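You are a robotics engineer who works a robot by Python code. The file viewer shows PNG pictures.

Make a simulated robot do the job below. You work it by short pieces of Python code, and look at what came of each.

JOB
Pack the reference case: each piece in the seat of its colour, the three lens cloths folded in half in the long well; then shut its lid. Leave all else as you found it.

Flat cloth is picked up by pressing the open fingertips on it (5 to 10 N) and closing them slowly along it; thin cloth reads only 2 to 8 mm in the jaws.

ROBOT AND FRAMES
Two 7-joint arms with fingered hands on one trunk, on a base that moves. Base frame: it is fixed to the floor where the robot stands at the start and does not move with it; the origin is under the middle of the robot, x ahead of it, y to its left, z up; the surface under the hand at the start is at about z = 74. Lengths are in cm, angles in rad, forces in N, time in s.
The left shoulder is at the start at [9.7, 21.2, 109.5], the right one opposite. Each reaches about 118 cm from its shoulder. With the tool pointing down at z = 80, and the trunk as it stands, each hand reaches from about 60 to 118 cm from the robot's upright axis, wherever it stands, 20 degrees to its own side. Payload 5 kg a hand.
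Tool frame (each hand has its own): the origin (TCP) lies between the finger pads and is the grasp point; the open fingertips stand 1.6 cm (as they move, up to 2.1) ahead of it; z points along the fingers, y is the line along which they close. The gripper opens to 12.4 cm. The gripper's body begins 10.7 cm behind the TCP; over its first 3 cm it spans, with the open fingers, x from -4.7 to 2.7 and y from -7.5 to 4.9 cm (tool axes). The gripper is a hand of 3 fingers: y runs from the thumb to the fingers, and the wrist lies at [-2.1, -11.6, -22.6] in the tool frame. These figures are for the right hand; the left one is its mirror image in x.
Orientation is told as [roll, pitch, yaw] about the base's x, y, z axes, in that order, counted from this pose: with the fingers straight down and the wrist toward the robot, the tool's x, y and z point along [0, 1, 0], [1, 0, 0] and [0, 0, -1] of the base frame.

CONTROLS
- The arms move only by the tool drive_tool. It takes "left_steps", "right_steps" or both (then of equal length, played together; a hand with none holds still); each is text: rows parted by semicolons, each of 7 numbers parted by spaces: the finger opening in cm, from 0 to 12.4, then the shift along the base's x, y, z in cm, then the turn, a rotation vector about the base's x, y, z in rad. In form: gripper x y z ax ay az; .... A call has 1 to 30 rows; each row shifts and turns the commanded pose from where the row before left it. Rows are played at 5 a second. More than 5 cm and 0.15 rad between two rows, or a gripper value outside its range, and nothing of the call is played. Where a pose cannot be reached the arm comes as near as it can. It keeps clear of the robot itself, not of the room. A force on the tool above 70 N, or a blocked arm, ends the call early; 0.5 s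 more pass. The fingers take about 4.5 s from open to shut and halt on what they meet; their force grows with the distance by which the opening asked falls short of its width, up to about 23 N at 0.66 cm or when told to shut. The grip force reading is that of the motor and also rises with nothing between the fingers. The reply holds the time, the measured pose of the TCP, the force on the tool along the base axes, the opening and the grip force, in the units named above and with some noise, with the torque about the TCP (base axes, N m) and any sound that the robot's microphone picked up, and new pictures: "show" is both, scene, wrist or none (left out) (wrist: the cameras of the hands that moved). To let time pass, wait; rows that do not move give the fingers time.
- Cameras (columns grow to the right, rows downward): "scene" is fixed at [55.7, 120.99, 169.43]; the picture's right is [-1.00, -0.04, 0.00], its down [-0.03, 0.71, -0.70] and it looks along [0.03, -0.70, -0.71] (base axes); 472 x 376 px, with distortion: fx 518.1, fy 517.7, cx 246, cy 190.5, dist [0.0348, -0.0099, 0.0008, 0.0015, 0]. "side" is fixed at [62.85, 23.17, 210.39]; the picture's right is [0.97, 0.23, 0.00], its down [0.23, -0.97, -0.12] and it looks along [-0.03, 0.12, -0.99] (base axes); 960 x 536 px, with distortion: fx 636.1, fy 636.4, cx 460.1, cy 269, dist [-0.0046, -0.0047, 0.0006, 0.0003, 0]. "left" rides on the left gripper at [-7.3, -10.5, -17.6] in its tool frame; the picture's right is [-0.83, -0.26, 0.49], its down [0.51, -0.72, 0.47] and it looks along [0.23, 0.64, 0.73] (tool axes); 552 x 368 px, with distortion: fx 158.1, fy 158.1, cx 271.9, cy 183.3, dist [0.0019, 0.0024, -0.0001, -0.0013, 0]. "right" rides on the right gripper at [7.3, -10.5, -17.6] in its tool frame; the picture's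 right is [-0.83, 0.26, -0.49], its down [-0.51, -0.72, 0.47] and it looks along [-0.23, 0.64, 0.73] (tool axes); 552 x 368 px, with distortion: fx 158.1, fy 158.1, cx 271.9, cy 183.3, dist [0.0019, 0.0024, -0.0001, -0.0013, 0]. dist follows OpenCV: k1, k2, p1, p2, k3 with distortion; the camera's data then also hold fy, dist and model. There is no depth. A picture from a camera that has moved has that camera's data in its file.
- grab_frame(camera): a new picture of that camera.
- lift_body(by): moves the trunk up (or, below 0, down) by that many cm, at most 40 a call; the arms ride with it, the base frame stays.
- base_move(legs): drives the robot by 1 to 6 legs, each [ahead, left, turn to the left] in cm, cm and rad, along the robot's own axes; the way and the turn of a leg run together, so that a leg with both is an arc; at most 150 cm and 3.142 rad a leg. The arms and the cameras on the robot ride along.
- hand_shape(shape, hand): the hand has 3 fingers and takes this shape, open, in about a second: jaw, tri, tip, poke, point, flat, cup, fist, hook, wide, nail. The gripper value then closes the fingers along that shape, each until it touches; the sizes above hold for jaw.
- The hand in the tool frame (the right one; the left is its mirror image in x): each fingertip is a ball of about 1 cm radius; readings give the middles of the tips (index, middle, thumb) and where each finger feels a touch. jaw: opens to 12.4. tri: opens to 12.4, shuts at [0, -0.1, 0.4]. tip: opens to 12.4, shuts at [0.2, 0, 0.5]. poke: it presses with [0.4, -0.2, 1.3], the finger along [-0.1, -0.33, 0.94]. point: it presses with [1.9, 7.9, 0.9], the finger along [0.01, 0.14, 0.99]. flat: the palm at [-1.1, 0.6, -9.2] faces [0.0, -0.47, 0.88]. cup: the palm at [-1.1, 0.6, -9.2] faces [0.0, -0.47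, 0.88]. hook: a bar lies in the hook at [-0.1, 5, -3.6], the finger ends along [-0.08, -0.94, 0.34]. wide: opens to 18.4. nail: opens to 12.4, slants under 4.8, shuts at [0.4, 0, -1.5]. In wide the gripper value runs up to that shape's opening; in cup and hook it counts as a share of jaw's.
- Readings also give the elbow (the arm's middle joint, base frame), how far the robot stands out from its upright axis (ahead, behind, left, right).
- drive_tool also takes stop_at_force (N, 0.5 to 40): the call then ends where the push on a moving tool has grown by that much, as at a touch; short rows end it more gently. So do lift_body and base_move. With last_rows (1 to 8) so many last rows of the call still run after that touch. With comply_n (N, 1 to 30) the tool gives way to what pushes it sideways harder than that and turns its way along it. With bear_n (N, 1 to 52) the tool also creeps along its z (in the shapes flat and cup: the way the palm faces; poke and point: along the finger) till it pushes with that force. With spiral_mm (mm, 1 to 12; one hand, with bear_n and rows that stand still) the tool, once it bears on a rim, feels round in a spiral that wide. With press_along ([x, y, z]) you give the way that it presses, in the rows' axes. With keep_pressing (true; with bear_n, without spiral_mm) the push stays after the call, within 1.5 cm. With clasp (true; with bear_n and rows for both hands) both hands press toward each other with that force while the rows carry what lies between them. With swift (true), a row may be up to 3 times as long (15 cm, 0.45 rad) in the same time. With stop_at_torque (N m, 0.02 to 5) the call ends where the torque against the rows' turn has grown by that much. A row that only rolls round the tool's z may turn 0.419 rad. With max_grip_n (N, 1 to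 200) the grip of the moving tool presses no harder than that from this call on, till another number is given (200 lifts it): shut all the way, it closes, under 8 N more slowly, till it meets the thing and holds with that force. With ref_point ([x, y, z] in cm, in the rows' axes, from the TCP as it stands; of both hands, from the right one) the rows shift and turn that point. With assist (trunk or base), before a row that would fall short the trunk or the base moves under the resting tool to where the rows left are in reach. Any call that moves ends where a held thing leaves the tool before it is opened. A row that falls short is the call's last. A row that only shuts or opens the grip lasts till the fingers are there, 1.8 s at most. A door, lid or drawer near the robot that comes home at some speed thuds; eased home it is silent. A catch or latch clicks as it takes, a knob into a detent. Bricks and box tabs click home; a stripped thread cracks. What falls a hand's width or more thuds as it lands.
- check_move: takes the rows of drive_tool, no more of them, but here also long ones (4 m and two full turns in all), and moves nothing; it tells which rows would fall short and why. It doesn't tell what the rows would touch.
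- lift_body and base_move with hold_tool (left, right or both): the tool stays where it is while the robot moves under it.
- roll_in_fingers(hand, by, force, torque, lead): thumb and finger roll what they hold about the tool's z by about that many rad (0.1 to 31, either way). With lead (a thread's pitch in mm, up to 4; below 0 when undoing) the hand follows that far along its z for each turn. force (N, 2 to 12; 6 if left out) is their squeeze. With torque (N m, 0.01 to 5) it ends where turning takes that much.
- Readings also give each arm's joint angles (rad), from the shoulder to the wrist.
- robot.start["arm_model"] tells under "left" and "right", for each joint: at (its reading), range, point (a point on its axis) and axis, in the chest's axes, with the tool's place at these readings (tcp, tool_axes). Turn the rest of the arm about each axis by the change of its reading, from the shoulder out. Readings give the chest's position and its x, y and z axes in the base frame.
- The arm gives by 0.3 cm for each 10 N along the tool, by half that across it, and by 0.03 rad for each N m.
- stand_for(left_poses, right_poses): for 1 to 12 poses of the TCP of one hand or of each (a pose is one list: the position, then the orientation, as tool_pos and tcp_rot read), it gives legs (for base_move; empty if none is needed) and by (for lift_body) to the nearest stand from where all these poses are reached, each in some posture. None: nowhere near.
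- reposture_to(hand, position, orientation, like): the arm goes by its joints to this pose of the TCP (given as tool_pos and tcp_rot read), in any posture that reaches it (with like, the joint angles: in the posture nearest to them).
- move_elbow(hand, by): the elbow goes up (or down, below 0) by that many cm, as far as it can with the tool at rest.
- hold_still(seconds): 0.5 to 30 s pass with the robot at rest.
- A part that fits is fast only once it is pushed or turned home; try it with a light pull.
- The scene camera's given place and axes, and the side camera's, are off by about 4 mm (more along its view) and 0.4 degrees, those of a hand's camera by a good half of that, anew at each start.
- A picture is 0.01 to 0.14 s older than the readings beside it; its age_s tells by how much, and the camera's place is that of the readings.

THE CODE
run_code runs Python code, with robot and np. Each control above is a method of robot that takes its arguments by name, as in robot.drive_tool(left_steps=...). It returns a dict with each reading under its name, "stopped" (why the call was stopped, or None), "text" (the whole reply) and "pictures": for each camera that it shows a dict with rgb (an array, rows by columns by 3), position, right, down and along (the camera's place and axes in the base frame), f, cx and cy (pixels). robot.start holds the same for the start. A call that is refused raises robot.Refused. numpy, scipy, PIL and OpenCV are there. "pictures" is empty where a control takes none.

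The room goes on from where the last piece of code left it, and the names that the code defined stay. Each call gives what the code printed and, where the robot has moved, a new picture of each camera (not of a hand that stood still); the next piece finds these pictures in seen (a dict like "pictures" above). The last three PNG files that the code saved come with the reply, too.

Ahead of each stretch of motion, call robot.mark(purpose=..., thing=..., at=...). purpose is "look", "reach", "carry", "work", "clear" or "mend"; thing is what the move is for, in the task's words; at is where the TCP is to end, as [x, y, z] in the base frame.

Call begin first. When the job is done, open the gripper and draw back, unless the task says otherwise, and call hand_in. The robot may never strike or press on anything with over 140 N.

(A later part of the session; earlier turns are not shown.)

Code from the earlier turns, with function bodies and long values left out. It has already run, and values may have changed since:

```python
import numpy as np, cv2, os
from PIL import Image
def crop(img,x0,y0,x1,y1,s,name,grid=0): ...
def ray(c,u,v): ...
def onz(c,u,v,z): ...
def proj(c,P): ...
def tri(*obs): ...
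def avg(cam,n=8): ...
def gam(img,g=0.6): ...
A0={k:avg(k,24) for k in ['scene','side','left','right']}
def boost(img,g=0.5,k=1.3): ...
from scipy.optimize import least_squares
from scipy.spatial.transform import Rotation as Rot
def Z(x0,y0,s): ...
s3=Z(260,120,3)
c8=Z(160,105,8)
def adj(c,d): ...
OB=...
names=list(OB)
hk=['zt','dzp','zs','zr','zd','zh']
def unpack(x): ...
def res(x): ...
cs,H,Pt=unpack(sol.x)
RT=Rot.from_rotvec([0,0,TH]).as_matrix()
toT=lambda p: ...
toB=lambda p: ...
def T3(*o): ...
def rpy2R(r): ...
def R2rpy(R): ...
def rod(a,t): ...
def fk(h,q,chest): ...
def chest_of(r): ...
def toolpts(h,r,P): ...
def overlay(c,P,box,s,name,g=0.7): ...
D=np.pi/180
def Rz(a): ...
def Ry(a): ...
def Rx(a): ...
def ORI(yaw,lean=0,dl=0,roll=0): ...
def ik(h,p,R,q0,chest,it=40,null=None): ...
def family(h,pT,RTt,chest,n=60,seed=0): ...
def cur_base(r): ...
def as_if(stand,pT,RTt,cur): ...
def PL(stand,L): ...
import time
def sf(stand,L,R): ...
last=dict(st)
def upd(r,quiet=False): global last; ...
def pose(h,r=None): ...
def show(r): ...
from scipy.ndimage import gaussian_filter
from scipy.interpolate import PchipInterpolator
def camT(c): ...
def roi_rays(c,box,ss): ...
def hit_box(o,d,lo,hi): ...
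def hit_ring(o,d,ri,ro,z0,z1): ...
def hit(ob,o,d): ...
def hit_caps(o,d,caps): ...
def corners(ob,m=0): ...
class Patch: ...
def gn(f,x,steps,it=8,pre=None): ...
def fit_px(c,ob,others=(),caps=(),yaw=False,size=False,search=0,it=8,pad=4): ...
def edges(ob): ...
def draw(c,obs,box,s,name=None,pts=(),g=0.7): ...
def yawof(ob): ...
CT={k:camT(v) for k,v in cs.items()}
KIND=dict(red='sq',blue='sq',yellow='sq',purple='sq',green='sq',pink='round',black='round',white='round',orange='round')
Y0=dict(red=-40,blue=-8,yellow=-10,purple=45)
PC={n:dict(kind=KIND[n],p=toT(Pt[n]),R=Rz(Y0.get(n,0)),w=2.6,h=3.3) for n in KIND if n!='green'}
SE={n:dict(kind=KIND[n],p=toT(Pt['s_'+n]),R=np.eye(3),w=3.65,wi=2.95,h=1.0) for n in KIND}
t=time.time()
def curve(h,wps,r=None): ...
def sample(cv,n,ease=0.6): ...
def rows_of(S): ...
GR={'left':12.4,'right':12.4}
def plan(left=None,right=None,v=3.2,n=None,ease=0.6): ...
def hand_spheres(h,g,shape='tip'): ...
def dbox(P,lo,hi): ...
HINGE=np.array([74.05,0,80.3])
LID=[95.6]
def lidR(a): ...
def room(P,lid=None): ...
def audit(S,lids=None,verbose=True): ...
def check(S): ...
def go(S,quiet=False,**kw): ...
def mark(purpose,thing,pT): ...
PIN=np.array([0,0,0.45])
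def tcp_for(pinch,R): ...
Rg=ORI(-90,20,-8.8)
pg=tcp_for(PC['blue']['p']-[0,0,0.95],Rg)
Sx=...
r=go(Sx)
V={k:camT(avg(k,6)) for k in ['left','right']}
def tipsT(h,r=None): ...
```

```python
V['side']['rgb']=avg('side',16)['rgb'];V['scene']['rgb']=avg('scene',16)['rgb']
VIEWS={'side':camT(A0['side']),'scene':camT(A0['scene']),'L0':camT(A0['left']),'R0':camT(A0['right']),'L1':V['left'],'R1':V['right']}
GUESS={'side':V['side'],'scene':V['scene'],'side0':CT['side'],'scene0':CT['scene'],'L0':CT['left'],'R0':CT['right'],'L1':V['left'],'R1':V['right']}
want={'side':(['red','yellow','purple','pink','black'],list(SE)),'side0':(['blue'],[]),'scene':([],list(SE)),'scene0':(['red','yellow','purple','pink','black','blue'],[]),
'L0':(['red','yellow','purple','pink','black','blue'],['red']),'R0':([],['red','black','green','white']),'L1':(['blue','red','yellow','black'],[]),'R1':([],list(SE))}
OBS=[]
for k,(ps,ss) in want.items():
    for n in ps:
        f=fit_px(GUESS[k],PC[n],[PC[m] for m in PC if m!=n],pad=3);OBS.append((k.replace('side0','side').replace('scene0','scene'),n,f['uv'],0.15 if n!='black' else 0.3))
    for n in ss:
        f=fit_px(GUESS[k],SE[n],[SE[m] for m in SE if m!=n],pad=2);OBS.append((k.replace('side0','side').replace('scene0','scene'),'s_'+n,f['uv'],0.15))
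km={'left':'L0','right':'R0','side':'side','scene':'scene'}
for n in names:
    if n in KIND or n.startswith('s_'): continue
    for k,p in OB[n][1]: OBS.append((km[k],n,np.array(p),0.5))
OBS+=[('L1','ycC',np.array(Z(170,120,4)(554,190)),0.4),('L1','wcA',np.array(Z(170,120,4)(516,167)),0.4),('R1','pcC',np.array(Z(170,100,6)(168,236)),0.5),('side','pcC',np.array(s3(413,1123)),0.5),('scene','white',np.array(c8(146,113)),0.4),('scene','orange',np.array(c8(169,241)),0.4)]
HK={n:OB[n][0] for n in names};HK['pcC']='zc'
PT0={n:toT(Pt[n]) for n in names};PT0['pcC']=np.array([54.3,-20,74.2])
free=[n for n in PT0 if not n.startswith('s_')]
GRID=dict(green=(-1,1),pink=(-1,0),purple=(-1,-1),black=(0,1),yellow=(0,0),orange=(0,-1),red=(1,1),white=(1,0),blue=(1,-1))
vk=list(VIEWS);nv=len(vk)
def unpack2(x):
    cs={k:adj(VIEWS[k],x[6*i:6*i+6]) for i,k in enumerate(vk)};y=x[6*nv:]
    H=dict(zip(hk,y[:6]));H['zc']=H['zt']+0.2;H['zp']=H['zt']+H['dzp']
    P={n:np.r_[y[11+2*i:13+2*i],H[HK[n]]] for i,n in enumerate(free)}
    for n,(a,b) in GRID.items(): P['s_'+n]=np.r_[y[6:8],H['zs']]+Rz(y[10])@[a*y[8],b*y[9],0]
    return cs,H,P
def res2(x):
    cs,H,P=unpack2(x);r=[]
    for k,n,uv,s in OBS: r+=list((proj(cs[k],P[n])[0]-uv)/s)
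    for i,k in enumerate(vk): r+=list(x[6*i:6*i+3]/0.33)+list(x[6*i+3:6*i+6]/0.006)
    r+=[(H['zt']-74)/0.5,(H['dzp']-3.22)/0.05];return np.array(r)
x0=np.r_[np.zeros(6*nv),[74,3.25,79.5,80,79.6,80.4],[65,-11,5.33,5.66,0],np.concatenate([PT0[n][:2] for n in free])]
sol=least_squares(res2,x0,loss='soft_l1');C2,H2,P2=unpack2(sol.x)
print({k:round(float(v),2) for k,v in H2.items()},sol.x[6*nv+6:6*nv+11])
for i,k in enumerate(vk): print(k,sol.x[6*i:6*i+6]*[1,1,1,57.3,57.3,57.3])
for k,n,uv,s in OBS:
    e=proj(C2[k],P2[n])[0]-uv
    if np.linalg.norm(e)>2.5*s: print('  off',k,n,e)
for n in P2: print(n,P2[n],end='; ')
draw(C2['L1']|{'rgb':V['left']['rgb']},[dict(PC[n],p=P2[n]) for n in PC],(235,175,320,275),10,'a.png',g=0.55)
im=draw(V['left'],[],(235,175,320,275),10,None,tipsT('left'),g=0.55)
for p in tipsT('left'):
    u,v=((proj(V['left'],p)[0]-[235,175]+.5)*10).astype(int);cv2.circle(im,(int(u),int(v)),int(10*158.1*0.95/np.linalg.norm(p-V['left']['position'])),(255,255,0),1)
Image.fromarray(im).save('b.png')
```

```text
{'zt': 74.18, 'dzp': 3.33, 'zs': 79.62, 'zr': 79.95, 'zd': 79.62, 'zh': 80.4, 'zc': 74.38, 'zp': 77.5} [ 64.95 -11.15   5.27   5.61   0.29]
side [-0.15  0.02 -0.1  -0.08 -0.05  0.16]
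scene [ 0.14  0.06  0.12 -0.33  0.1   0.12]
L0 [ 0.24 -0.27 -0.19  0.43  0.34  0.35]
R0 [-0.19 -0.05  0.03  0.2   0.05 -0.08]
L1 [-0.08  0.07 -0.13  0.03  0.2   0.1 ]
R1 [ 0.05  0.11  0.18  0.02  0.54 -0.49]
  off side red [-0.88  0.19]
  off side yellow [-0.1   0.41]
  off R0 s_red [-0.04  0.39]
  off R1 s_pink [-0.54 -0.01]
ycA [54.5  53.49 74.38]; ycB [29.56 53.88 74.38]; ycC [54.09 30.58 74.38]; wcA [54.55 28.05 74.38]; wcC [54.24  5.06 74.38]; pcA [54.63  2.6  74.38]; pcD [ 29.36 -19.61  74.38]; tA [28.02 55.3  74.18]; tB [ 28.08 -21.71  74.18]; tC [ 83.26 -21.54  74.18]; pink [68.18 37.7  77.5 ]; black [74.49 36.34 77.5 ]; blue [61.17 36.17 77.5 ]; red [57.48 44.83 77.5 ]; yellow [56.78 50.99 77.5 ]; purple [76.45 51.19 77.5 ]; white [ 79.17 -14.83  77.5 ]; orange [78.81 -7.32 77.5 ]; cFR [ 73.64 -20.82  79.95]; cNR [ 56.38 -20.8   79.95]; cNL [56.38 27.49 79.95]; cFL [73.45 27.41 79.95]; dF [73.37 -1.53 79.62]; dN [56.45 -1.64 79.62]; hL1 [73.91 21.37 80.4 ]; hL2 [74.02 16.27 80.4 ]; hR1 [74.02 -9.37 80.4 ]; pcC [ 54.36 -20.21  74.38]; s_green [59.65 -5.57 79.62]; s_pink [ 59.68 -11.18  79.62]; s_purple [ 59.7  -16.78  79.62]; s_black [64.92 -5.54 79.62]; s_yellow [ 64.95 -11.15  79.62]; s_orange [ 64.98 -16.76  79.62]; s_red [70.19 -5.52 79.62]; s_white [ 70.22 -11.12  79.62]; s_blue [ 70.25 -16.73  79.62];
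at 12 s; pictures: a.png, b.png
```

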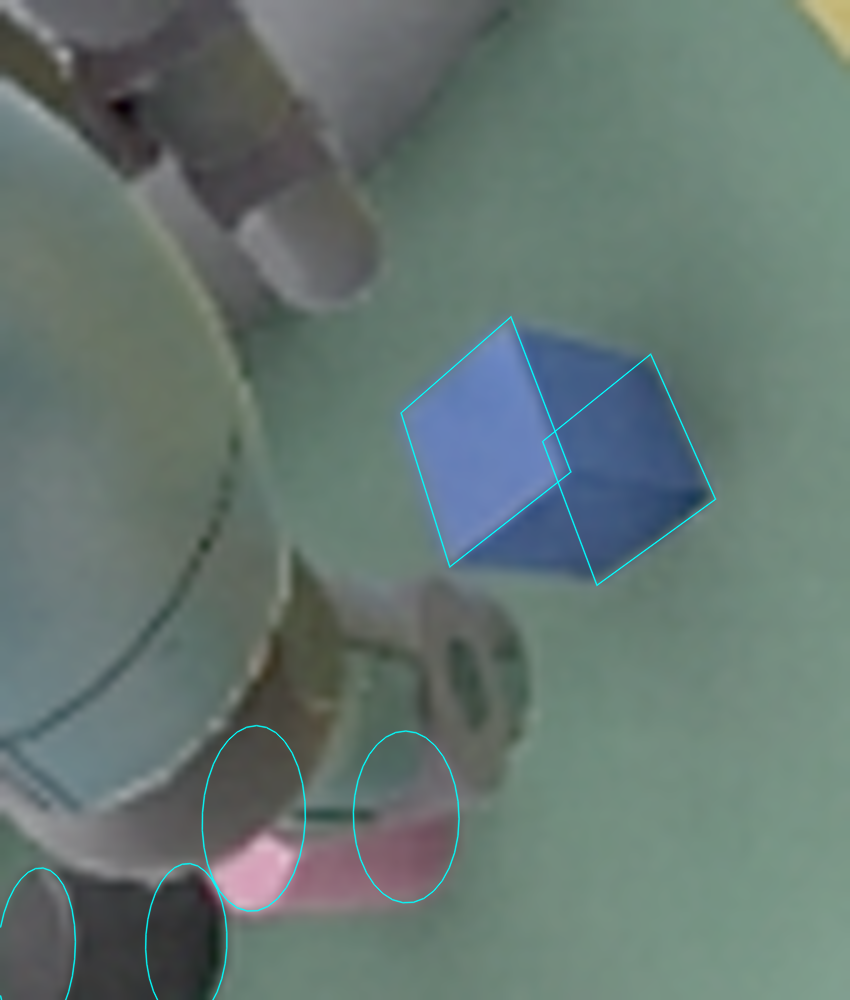

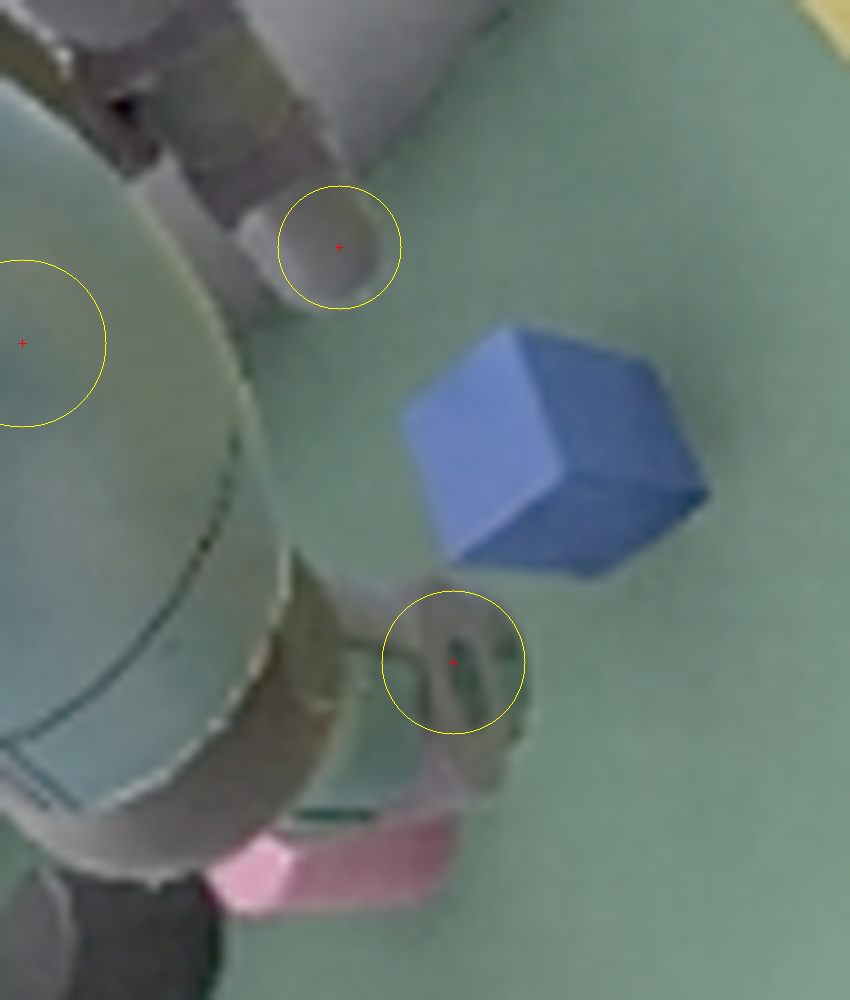

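```python
for n in PC: PC[n]['p']=P2[n].copy();PC[n]['h']=3.25
for n in SE: SE[n]['p']=P2['s_'+n].copy();SE[n]['R']=Rz(0.29)
CT['side']=dict(C2['side']);CT['scene']=dict(C2['scene'])
def snap(k,n=6):
    c=avg(k,n)
    return dict(CT[k],rgb=c['rgb']) if k in('side','scene') else camT(c)
def hold(h,g,n=1): return {h:[(*pose(h),GR[h])]+[(*pose(h),g)]*n}
pg=tcp_for(PC['blue']['p']-[0,0,0.95],Rg)
Sx=plan(left=[(pg,Rg,4.0)],n=4)
Sx['left']+=[(pg,Rg,0.0)]*2
r=go(Sx,max_grip_n=10);print(r['text'])
c=snap('left');draw(c,[PC['blue']],(235,175,320,275),10,'a.png',tipsT('left'),g=0.55)
```

```text
t 15.4 stopped: None chest [5.85, 0.02, 122.98]
  left T [61.06 36.24 77.01] z [ 0.33 -0.05 -0.94] y [-0.16 -0.99 -0.  ] F [-0.1, -0.2, 0.0] open 2.43 grip 9.7 elbowT [14.34 56.3  91.61] q [0.25, 0.855, 0.33, 1.913, 1.527, -1.419, -1.574]
  right T [ 69.04 -36.97  91.99] z [ 0.24  0.   -0.97] y [-0.  1.  0.] F [-0.3, 0.1, 0.1] open 4.52 grip 0.1 elbowT [ 24.78 -65.04 119.51] q [1.991, 0.986, -1.621, 1.641, 2.084, -1.016, -1.386]
  extra {'left_mean force': [-0.11, -0.11, 0.1], 'left_touch': [[-0.17, 1.37, 0.47], None, [0.04, -1.21, 0.31]], 'right_mean force': [-0.43, 0.25, 0.15], "left joints allow a turn about the tool's z of": [2.269, -6.283]}
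clock: 15.4
left_tool_pos: [52.99, 47.26, 77.01]
left_tcp_rot: [0.342, 0.005, -1.534]
left_contact_force: [-0.1, -0.2, 0.0]
left_mean force: [-0.11, -0.11, 0.1]
left_moment: [0.0, 0.0, -0.01]
left_opening: 2.43
left_grip_force: 9.7
left_shape: tip
left_fingertips: [[-0.14, 1.99, 0.55], [1.2, -0.43, -6.73], [-0.02, -2.01, 0.27]]
left_touch: [[-0.17, 1.37, 0.47], -, [0.04, -1.21, 0.31]]
left_joint angles: [0.25, 0.855, 0.33, 1.913, 1.527, -1.419, -1.574]
left_elbow: [3.3, 58.0, 91.61]
right_tool_pos: [74.84, -23.07, 91.99]
right_tcp_rot: [-0.246, -0.004, 1.766]
right_contact_force: [-0.3, 0.1, 0.1]
right_mean force: [-0.43, 0.25, 0.15]
right_moment: [-0.02, -0.05, -0.01]
right_opening: 4.52
right_grip_force: 0.1
right_shape: tip
right_fingertips: [[0.1, 3.33, 0.43], [-1.31, -0.49, -5.71], [-0.01, -3.37, 0.23]]
right_joint angles: [1.991, 0.986, -1.621, 1.641, 2.084, -1.016, -1.386]
right_elbow: [36.77, -59.09, 119.51]
left joints allow a turn about the tool's z of: [2.269, -6.283]
trunk travel left (down, up): [-41.4, 14.9]
robot x, y, heading: [-0.21, -0.04, -0.005]
stands out: [80.0, 27.0, 70.0, 67.0]
chest position: [5.85, 0.02, 122.98]
chest axes: [[0.8775, -0.0001, -0.4795], [0.0001, 1.0, 0.0], [0.4795, 0.0, 0.8775]]
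at 15 s; pictures: scene, left, side, a.png
```

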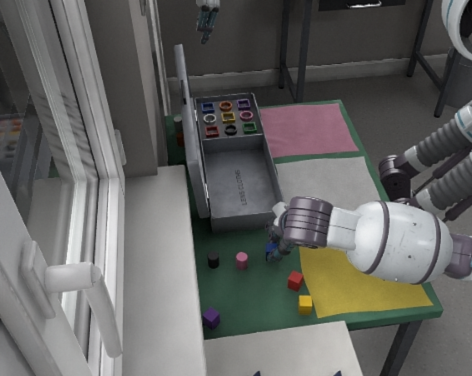

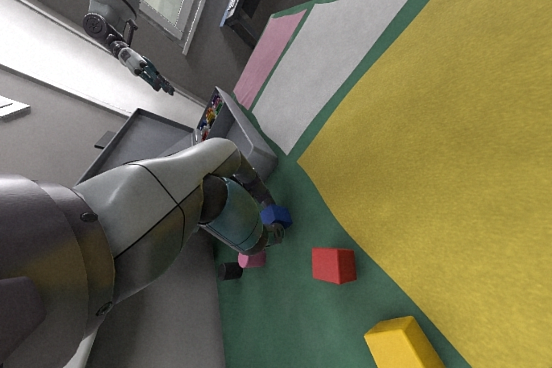

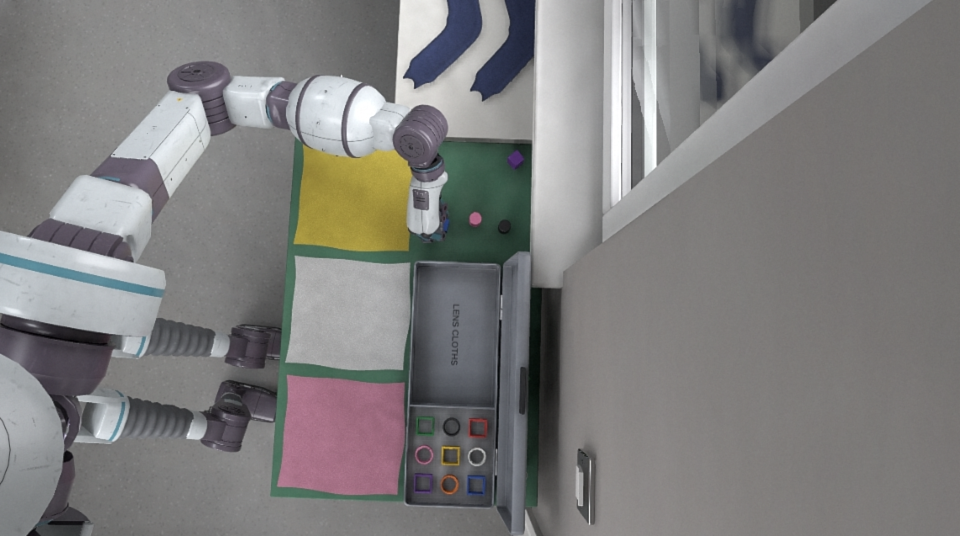

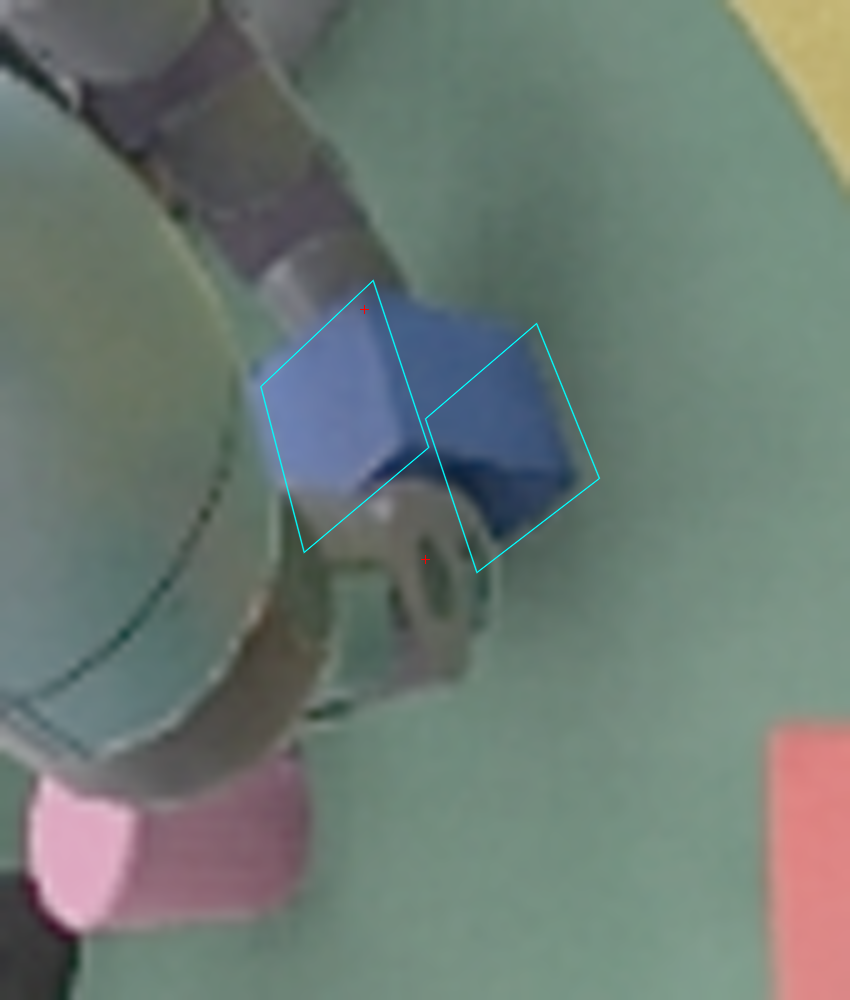

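```python
_init=Patch.__init__
def _init2(s,c,ob,others=(),caps=(),pad=4,ss=4,sig=0.7):
    _init(s,c,ob,others,caps,pad,ss,sig)
    if 'mask' in c:
        b=s.box;s.w0=s.w0*(~c['mask'][b[1]:b[3],b[0]:b[2]]).ravel();s.w=s.w0.copy()
Patch.__init__=_init2
def polymask(*polys):
    m=np.zeros((368,552),np.uint8)
    for p in polys: cv2.fillPoly(m,[np.array(p,np.int32)],1)
    return m>0
MASK={'left':polymask([(0,130),(235,135),(243,155),(260,174),(276,203),(272,203),(265,209),(260,210),(263,222),(270,222),(278,221),(285,228),(285,245),(267,249),(250,257),(190,230),(60,368),(0,368)])}
def pnp(c,obs,d0=np.zeros(6),sp=0.3,sr=0.005):
    f=lambda d:np.r_[np.concatenate([(proj(adj(c,d),P)[0]-uv)/s for P,uv,s in obs]),(d[:3]-d0[:3])/sp,(d[3:]-d0[3:])/sr]
    s=least_squares(f,d0,loss='soft_l1',x_scale=[1,1,1,.01,.01,.01]);c2=adj(c,s.x)
    print('  pnp',s.x*[1,1,1,57.3,57.3,57.3],'res',[round(float(np.linalg.norm(proj(c2,P)[0]-uv)),2) for P,uv,_ in obs]);return c2,s.x
def camR(c): return np.array([c['right'],c['down'],c['along']]).T
def to_cam(c,ob): n=dict(ob);n['p']=(ob['p']-c['position'])@camR(c);n['R']=camR(c).T@ob['R'];return n
def from_cam(c,ob): n=dict(ob);n['p']=c['position']+camR(c)@ob['p'];n['R']=camR(c)@ob['R'];return n
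def visible(c,ob,frac=0.55):
    if (ob['p']-c['position'])@c['along']<3: return False
    uv=proj(c,corners(ob));H,W=c['rgb'].shape[:2]
    if uv.min()<1 or uv[:,0].max()>W-2 or uv[:,1].max()>H-2: return False
    if 'mask' not in c: return True
    b=np.r_[uv.min(0),uv.max(0)].astype(int);return (~c['mask'][b[1]:b[3]+1,b[0]:b[2]+1]).mean()>frac
LOOSE=['blue','red','yellow','purple','pink','black'];HELD={};SEATED=[]
def measure_grasp(h,n,c=None,extra=()):
    c=c or snap(h);c['mask']=MASK[h];obs=list(extra)
    for m in LOOSE:
        if m!=n and visible(c,PC[m],0.6):
            f=fit_px(c,PC[m],[PC[k] for k in LOOSE if k!=m],pad=3);obs.append((PC[m]['p'],f['uv'],0.25))
    f=fit_px(c,PC[n],[PC[k] for k in LOOSE if k!=n],yaw=KIND[n]=='sq',pad=3)
    obs.append((PC[n]['p'],f['uv'],1.0))
    c2,d=pnp(c,obs)
    ob=dict(f);ob['p']=onz(c2,*f['uv'],PC[n]['p'][2]);print('  piece moved by',ob['p']-PC[n]['p'],'yaw',round(yawof(ob),1),'err',round(f['err'],1))
    HELD[h]=to_cam(c2,ob);print('  in camera',HELD[h]['p']);return c2,ob
c2,ob=measure_grasp('left','blue',c)
draw(c2,[ob]+[PC[m] for m in LOOSE if m!='blue'],(215,175,375,300),6,'a.png',g=0.55)
def in_tool(h,ob):
    p,R=pose(h);return (ob['p']-p)@R,R.T@ob['R']
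def seat_pose(h,n,ob,R,lift):
    "tool place that puts the held piece's foot lift over the rim of its seat"
    pt,_=in_tool(h,ob);return SE[n]['p']+[0,0,3.25+lift]-R@pt
Rp_=Rz(0.29-yawof(ob))@pose('left')[1];ph=seat_pose('left','blue',ob,Rp_,0.7)
p0=pose('left')[0]
Sx=plan(left=[(p0+[0,-0.3,4],None,0),(p0+[1,-6,9.5],None,0),((67,-2,88),Rp_,0),(ph+[0,1,2.2],Rp_,0),(ph,Rp_,0)],v=3.0)
audit(Sx);print(ph)
```

```text
pnp [-0.08  0.05 -0.19  0.08  0.06  0.03] res [0.06, 0.44, 0.29, 0.54]
  piece moved by [ 0.09 -0.01  0.  ] yaw -7.6 err 2.8
  in camera [-0.75  4.38 21.09]
left 21 rows; ik err 0.00 end q [ 1.09  0.33 -0.63  1.86  0.79 -1.39 -0.68] end elbow [41.55 27.15 85.42] min elbow z 85 {'table': (1.5, 0, 13), 'case': (2.1, 21, 13), 'lid': (3.1, 21, 10)}
[ 70.04 -16.68  83.07]
at 15 s; pictures: a.png
```

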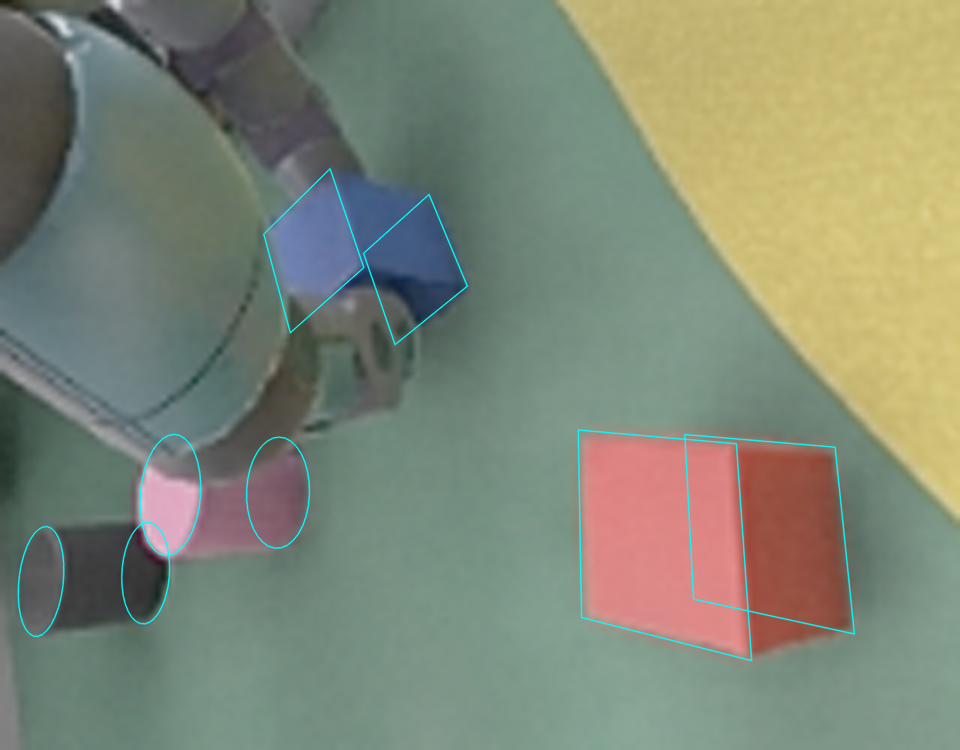

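```python
check(Sx)
mark('carry','blue piece',ph-[0,0,1.8])
r=go(Sx)
def measure_seat(h,n,c=None,d0=np.zeros(6),refit=True):
    c=c or snap(h);c['mask']=MASK[h];obs=[];ob=from_cam(c,HELD[h]);ca=adj(c,d0)
    f=fit_px(c,ob,[SE[k] for k in SE],pad=2);sh=f['uv']-proj(c,ob['p'])[0];print('  held piece shifted by px',sh,'err',round(f['err'],1))
    if refit: HELD[h]=to_cam(c,f)
    for it in range(2):
        ob=from_cam(ca,HELD[h]);obs=[]
        for m in SE:
            if visible(ca,SE[m],0.6):
                oth=[SE[k] for k in SE if k!=m]+[ob]+[PC[k] for k in SEATED]
                if m in SEATED: continue
                f=fit_px(ca,SE[m],oth,pad=2);obs.append((SE[m]['p'],f['uv'],0.2 if m not in('white','black') else 0.35))
        for m in SEATED:
            if visible(ca,PC[m],0.6):
                f=fit_px(ca,PC[m],list(SE.values())+[ob]+[PC[k] for k in SEATED if k!=m],pad=2);obs.append((PC[m]['p'],f['uv'],0.5))
        ca,d=pnp(c,obs,d0)
    ob=from_cam(ca,HELD[h]);foot=ob['p']-ob['R'][:,2]*ob['h']
    print('  foot - seat',foot-SE[n]['p'],'yaw',round(yawof(ob),1),'axis',ob['R'][:,2]);return ca,ob,foot-SE[n]['p']
c2,ob,off=measure_seat('left','blue')
draw(c2,[ob]+list(SE.values()),(240,170,390,310),7,'a.png',g=0.55)
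crop(boost(c2['rgb'],0.55,1.05),240,170,390,310,7,'b.png')
cR=snap('right');crop(boost(cR['rgb'],0.6,1.05),200,90,320,200,8,'c.png')
```

```text
check: every row is in reach
left fingertips at the last pose, as now bent (base frame): [[72.3, -5.0, 82.5], [70.7, -2.7, 89.8], [71.7, -1.0, 82.8]]
t 20.1 stopped: None chest [5.84, -0.01, 122.88]
  left T [ 70.   -16.73  83.02] z [ 0.34  0.   -0.94] y [-0.01 -1.   -0.01] F [0.0, -0.1, -0.1] open 2.38 grip 10.2 elbowT [41.16 26.6  84.91] q [1.082, 0.316, -0.62, 1.861, 0.773, -1.4, -0.684]
  right T [ 69.02 -36.97  92.01] z [ 0.24  0.   -0.97] y [-0.  1.  0.] F [-0.6, 0.9, 0.0] open 4.52 grip 0.0 elbowT [ 24.78 -65.04 119.51] q [1.995, 0.988, -1.621, 1.642, 2.082, -1.018, -1.384]
  extra {'left_touch': [[-0.21, 1.29, 0.51], None, [-0.13, -1.18, 0.29]], "left joints allow a turn about the tool's z of": [3.142, -2.967]}
  held piece shifted by px [-0.63 -0.47] err 3.3
  pnp [0.1  0.1  0.03 0.4  0.73 0.41] res [0.65, 0.18, 0.61, 0.51, 0.39, 0.89, 2.05, 0.03, 0.11]
  pnp [ 0.05  0.26 -0.09  0.01  0.53  0.55] res [0.58, 0.44, 0.24, 0.12, 0.09, 0.22, 0.39, 0.33, 0.07]
  foot - seat [0.05 0.22 0.72] yaw 1.1 axis [0.01 0.   1.  ]
at 20 s; pictures: scene, left, side, a.png, b.png, c.png
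```

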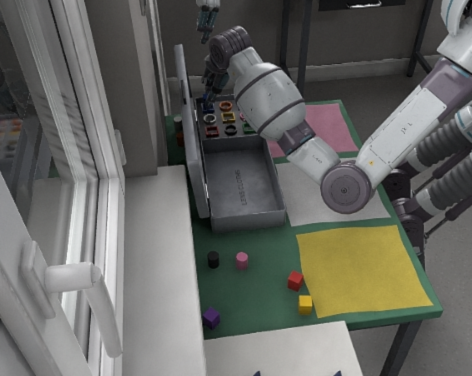

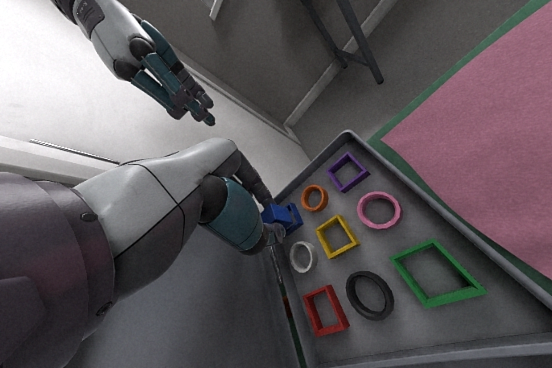

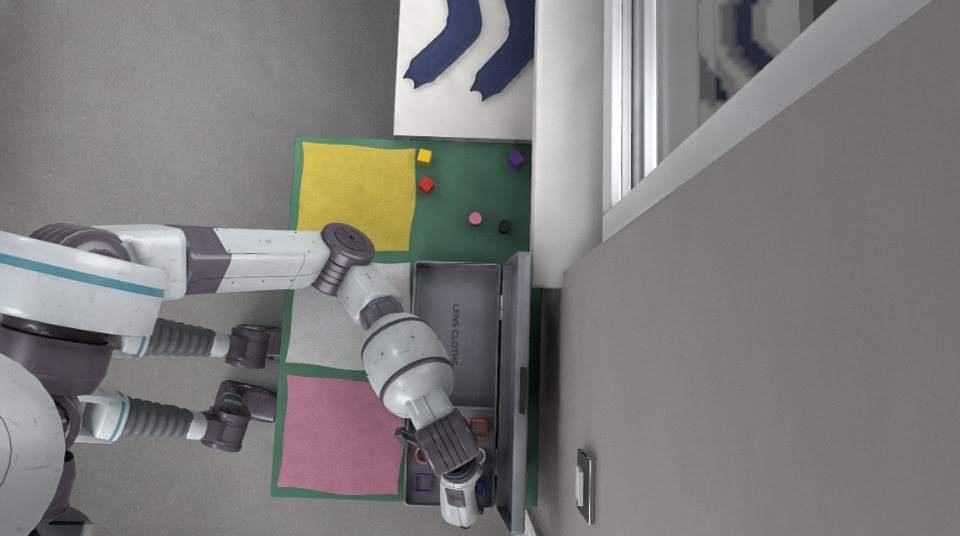

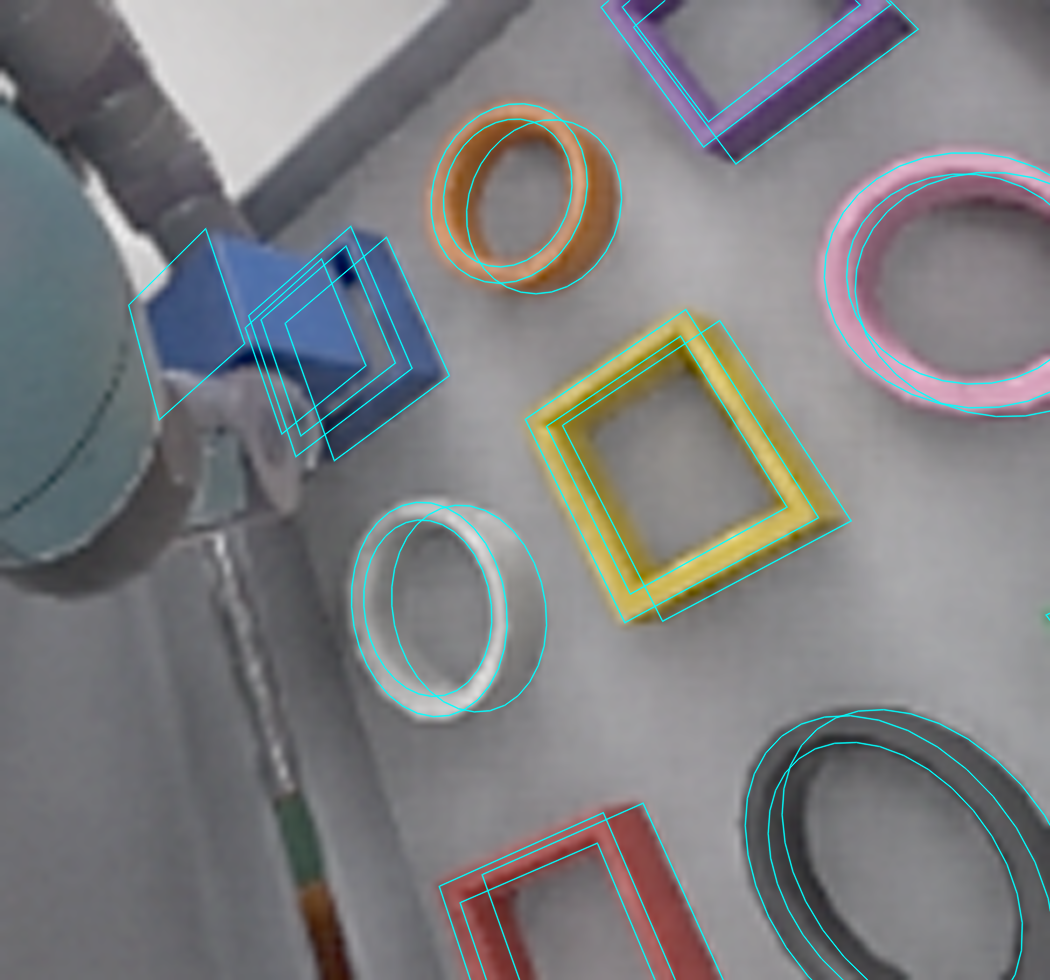

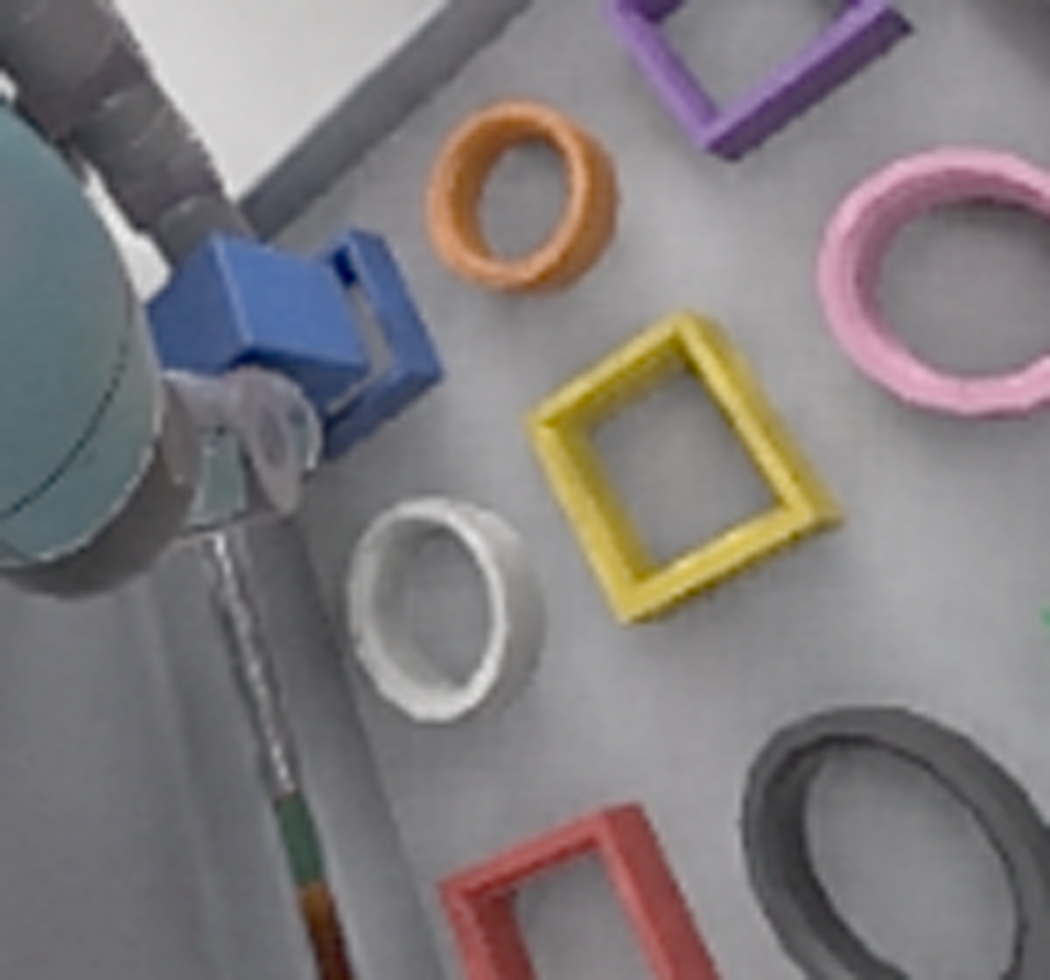

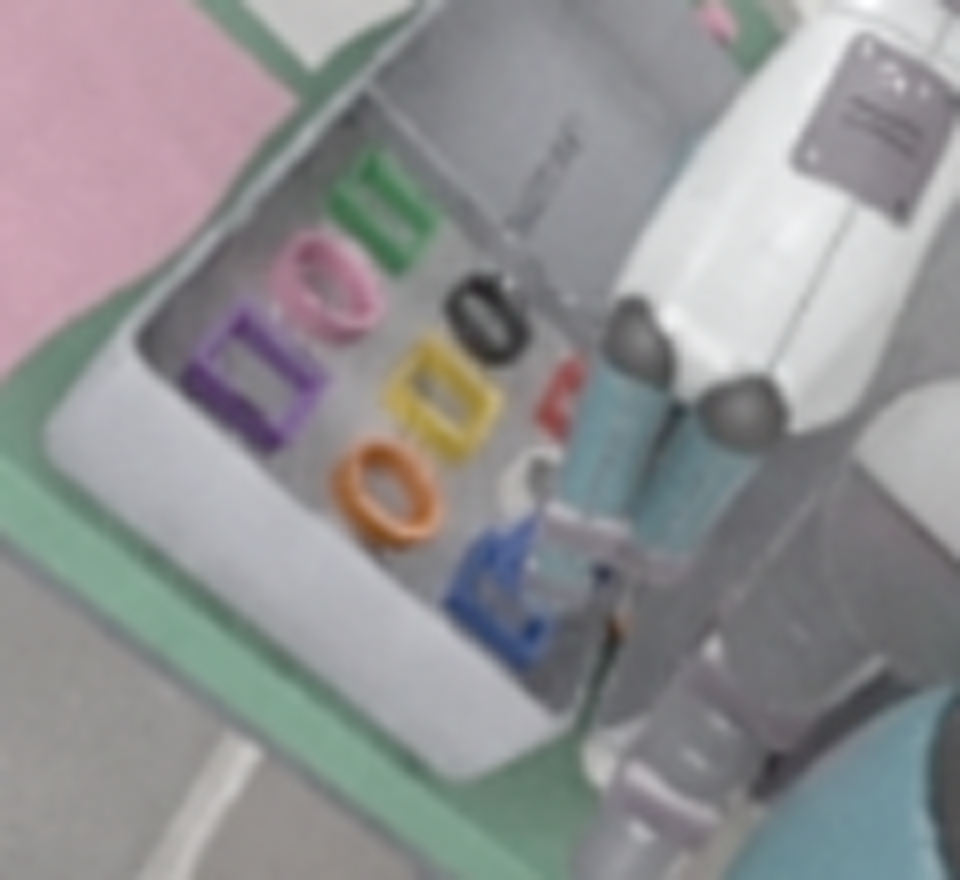

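```python
cA=dict(c2)
def joint_seats(c,held=None,dims=False,it=6,skip=()):
    "fit the whole seat plate (6 dof) to one picture; gives the corrected camera"
    ctr=SE['yellow']['p'];use=[m for m in SE if visible(c,SE[m],0.6) and m not in skip and m not in SEATED]
    PA={m:Patch(c,SE[m],[SE[k] for k in SE if k!=m]+([held] if held else [])+[PC[k] for k in SEATED],pad=2,ss=3) for m in use}
    def mk(x,m):
        R=Rot.from_rotvec(x[3:6]).as_matrix();n=dict(SE[m]);p=SE[m]['p']-ctr
        if dims:
            k=6 if KIND[m]=='sq' else 8;n['w']+=x[k];n['wi']+=x[k+1];n['h']+=x[10];p=p+[GRID[m][0]*x[11],GRID[m][1]*x[12],0]
        n['p']=ctr+R@p+x[:3];n['R']=R@n['R'];return n
    steps=[0.04]*3+[0.005]*3+([0.06]*5+[0.03]*2 if dims else [])
    def pre(x):
        for m in use: PA[m].reweight(mk(x,m))
    f=lambda x:np.r_[np.concatenate([PA[m].resid(mk(x,m)) for m in use]),x[:3]/0.3*20,x[3:6]/0.006*20]
    x,e=gn(f,np.zeros(len(steps)),steps,it,pre)
    R=Rot.from_rotvec(x[3:6]).as_matrix();n=dict(c);n['position']=ctr+R.T@(c['position']-ctr-x[:3])
    for k in('right','down','along'): n[k]=R.T@c[k]
    print('  plate fit',x[:3],x[3:6]/D,x[6:],'err %.1f'%e,use);return n,x
t=time.time()
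c3_,x=joint_seats(cA,ob,dims=True,it=8);print(time.time()-t)
for m in ['red','yellow']:
    f=fit_px(C2['L1']|{'rgb':V['left']['rgb']},PC[m],yaw=True,size=True);print(m,f['w'],f['h'],yawof(f),f['err'])
f=fit_px(C2['L1']|{'rgb':V['left']['rgb']},PC['blue'],yaw=True,size=True);print('blue',f['w'],f['h'],yawof(f),f['err'])
```

```text
plate fit [-0.01  0.02  0.1 ] [-0.16  0.78 -0.1 ] [ 0.05 -0.16  0.06 -0.18 -0.03 -0.01 -0.05] err 5.4 ['red', 'blue', 'yellow', 'purple', 'green', 'pink', 'black', 'white', 'orange']
40.343573808670044
red 2.533662521887683 3.289839806188861 -36.87158144824289 3.80932612554622
yellow 2.501079604285052 3.1572833818744495 -10.619402672170857 4.39721898520234
blue 2.5569575040462516 3.3014265559971885 -9.557429914949516 3.827635328532474
at 20 s; pictures: none, as the robot has not moved
```

```python
print({m:(SE[m]['p'],) for m in ['blue']})
for m in SE:
    SE[m].update(w=3.56,wi=2.78,h=1.18);SE[m]['p']=SE[m]['p']+[GRID[m][0]*x[11],GRID[m][1]*x[12],0]
for m in PC: PC[m]['w']=2.56
def fit6(cams,ob,others,sp=0.15,sr=3.,it=8):
    PA=[Patch(c,ob,others,pad=2) for c in cams]
    def mk(x): n=dict(ob);R=Rot.from_rotvec(x[3:]*D).as_matrix();n['R']=R@ob['R'];pin=ob['p']-ob['R'][:,2]*1.0;n['p']=pin+x[:3]+n['R'][:,2]*1.0;return n
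    def pre(x):
        for P in PA: P.reweight(mk(x))
    f=lambda x:np.r_[np.concatenate([P.resid(mk(x)) for P in PA]),x[:3]/sp*12,x[3:]/sr*12]
    x,e=gn(f,np.zeros(6),[0.04]*3+[2]*3,it,pre);print('  fit6',x,'err %.1f'%e);return mk(x)
cL=dict(c3_,rgb=avg('left',16)['rgb'])
ob=from_cam(cL,HELD['left']);ob['w']=2.56
ob2=fit6([cL],ob,[SE['blue']]);print(ob2['p']-ob2['R'][:,2]*ob2['h']-SE['blue']['p'],yawof(ob2),ob2['R'][:,2])
a=draw(cL,[ob2,SE['blue']],(252,192,312,245),14,None,g=0.5);b=draw(cL,[],(252,192,312,245),14,None,g=0.5)
Image.fromarray(np.concatenate([a,b],1)).save('a.png')
cS=snap('scene',16);cD=snap('side',16)
Image.fromarray(np.concatenate([draw(cS,[ob2,SE['blue']],(192,85,232,125),16,None,g=0.5),draw(cS,[],(192,85,232,125),16,None,g=0.5)],1)).save('b.png')
Image.fromarray(np.concatenate([draw(cD,[ob2,SE['blue']],(457,466,497,506),16,None,g=0.5),draw(cD,[],(457,466,497,506),16,None,g=0.5)],1)).save('c.png')
```

```text
{'blue': (array([ 70.25, -16.73,  79.62]),)}
  fit6 [-0.07  0.04 -0.04  2.92  3.11 -0.55] err 2.9
[-0.12  0.3   0.65] 0.6981066998009666 [ 0.05 -0.05  1.  ]
at 20 s; pictures: a.png, b.png, c.png
```

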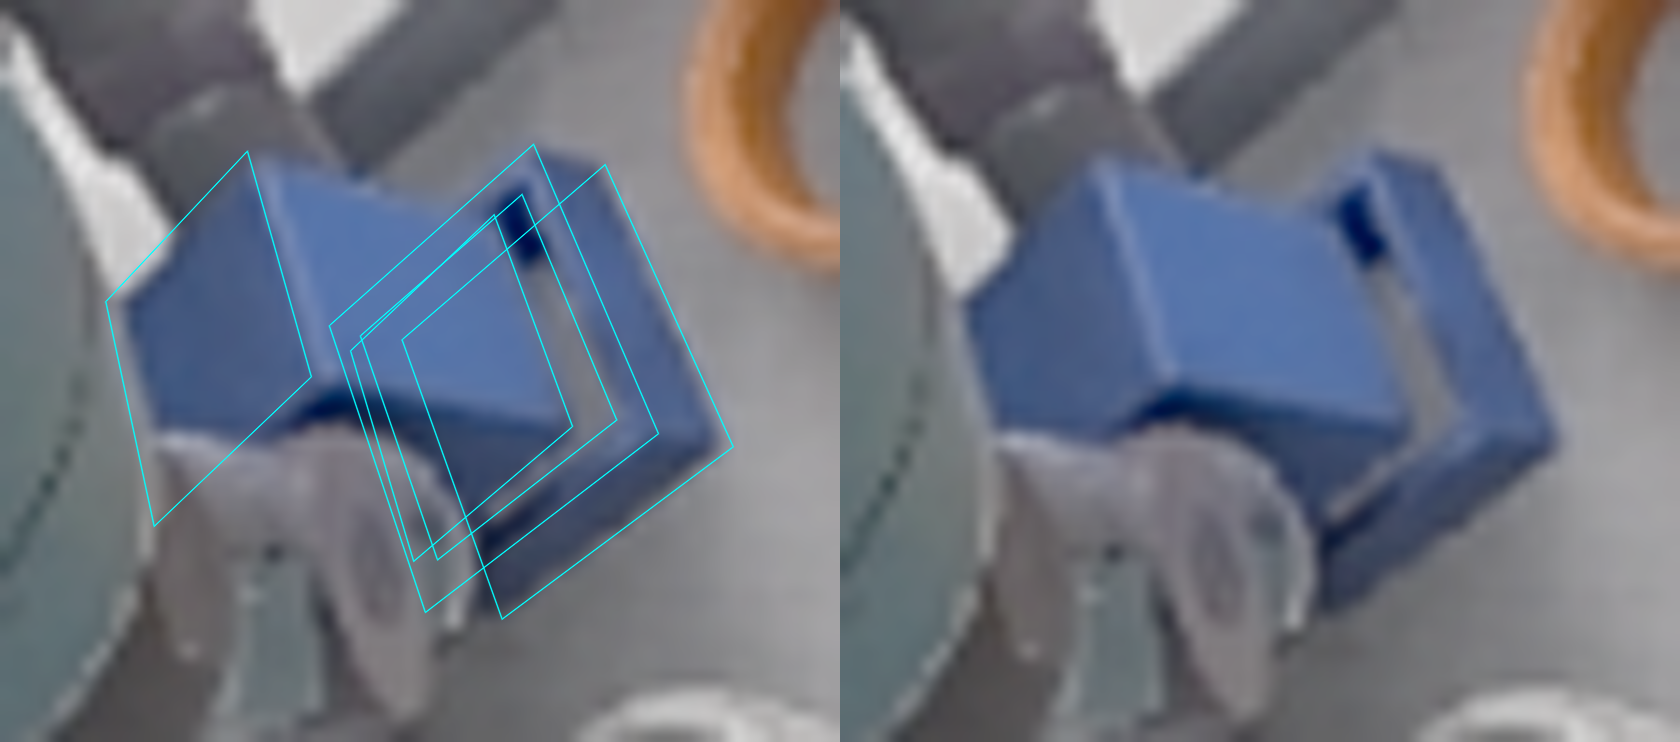

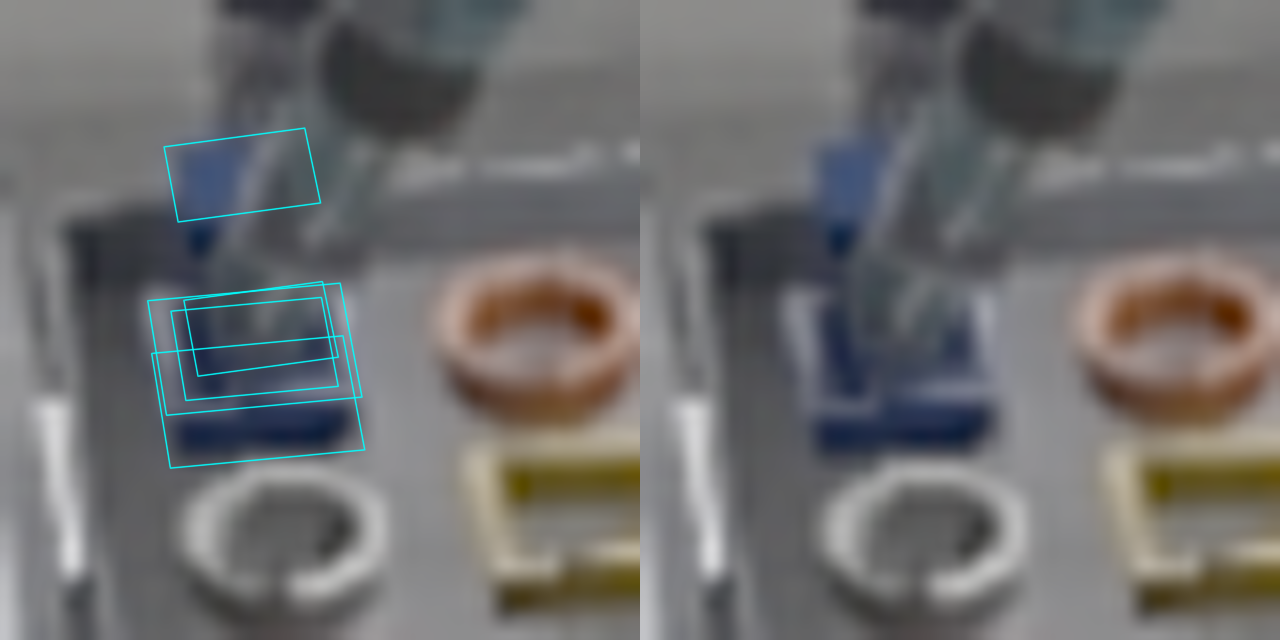

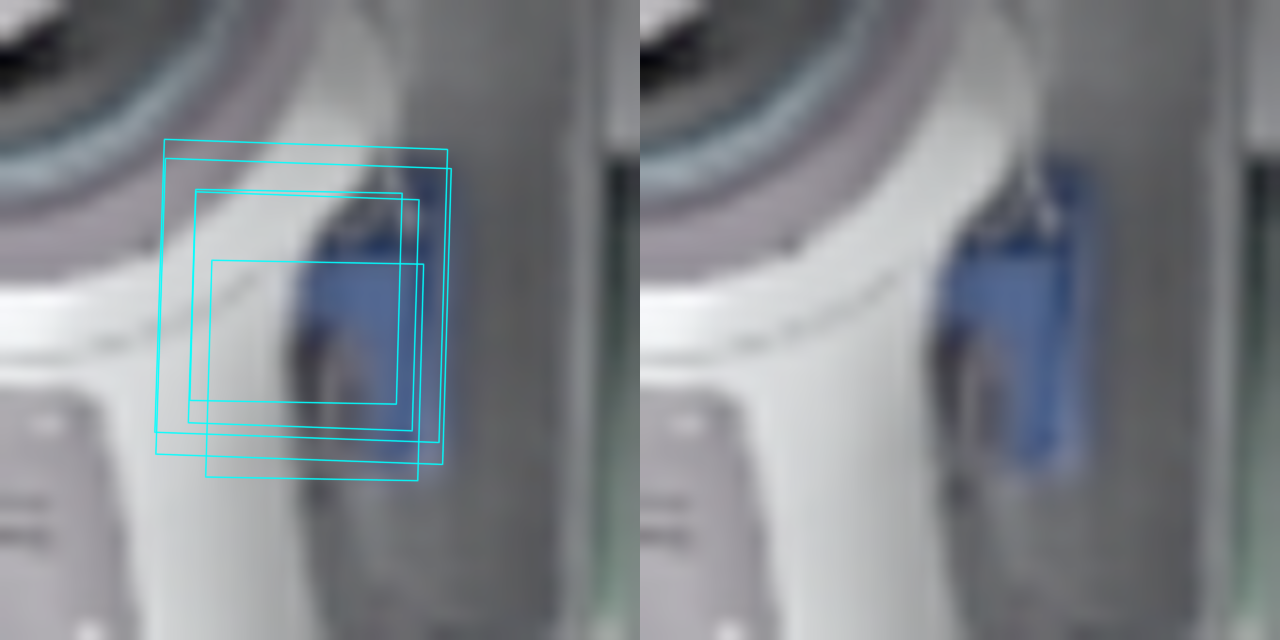

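```python
def lower(h,corr,gap,depth=1.18,extra=0.25,f=3.5,dyaw=0):
    p,R=pose(h);g=GR[h];c=np.r_[corr,0];R2=Rz(dyaw)@R
    zs=[0.25*gap,0.55*gap]+list(np.arange(gap,gap+depth+extra,0.3))+[gap+depth+extra]
    S={h:[(p,R,g)]+[(p+c*(0.8 if i==0 else 1)-[0,0,z],R2,g) for i,z in enumerate(zs)]}
    r=go(S,quiet=True,stop_at_force=f);q=pose(h)[0]
    print('lowered',q-p,'into the seat by %.2f'%(p[2]-q[2]-gap),'stop:',r['stopped'],'F',toT(r[h+'_contact_force']),'open',r[h+'_opening']);return p[2]-q[2]-gap
lower('left',[0.05,-0.22],0.68)
c=snap('left');crop(boost(c['rgb'],0.5,1.05),245,185,325,255,12,'a.png')
```

```text
lowered [ 0.06 -0.25 -1.73] into the seat by 1.05 stop: stopped in row 8 (left hand): the force on the tool changed by as much as was asked; the commanded pose now lies on the row's line, as far along as the tool got F [ 0.2  -1.57  0.8 ] open 2.34
at 22 s; pictures: scene, left, side, a.png
```

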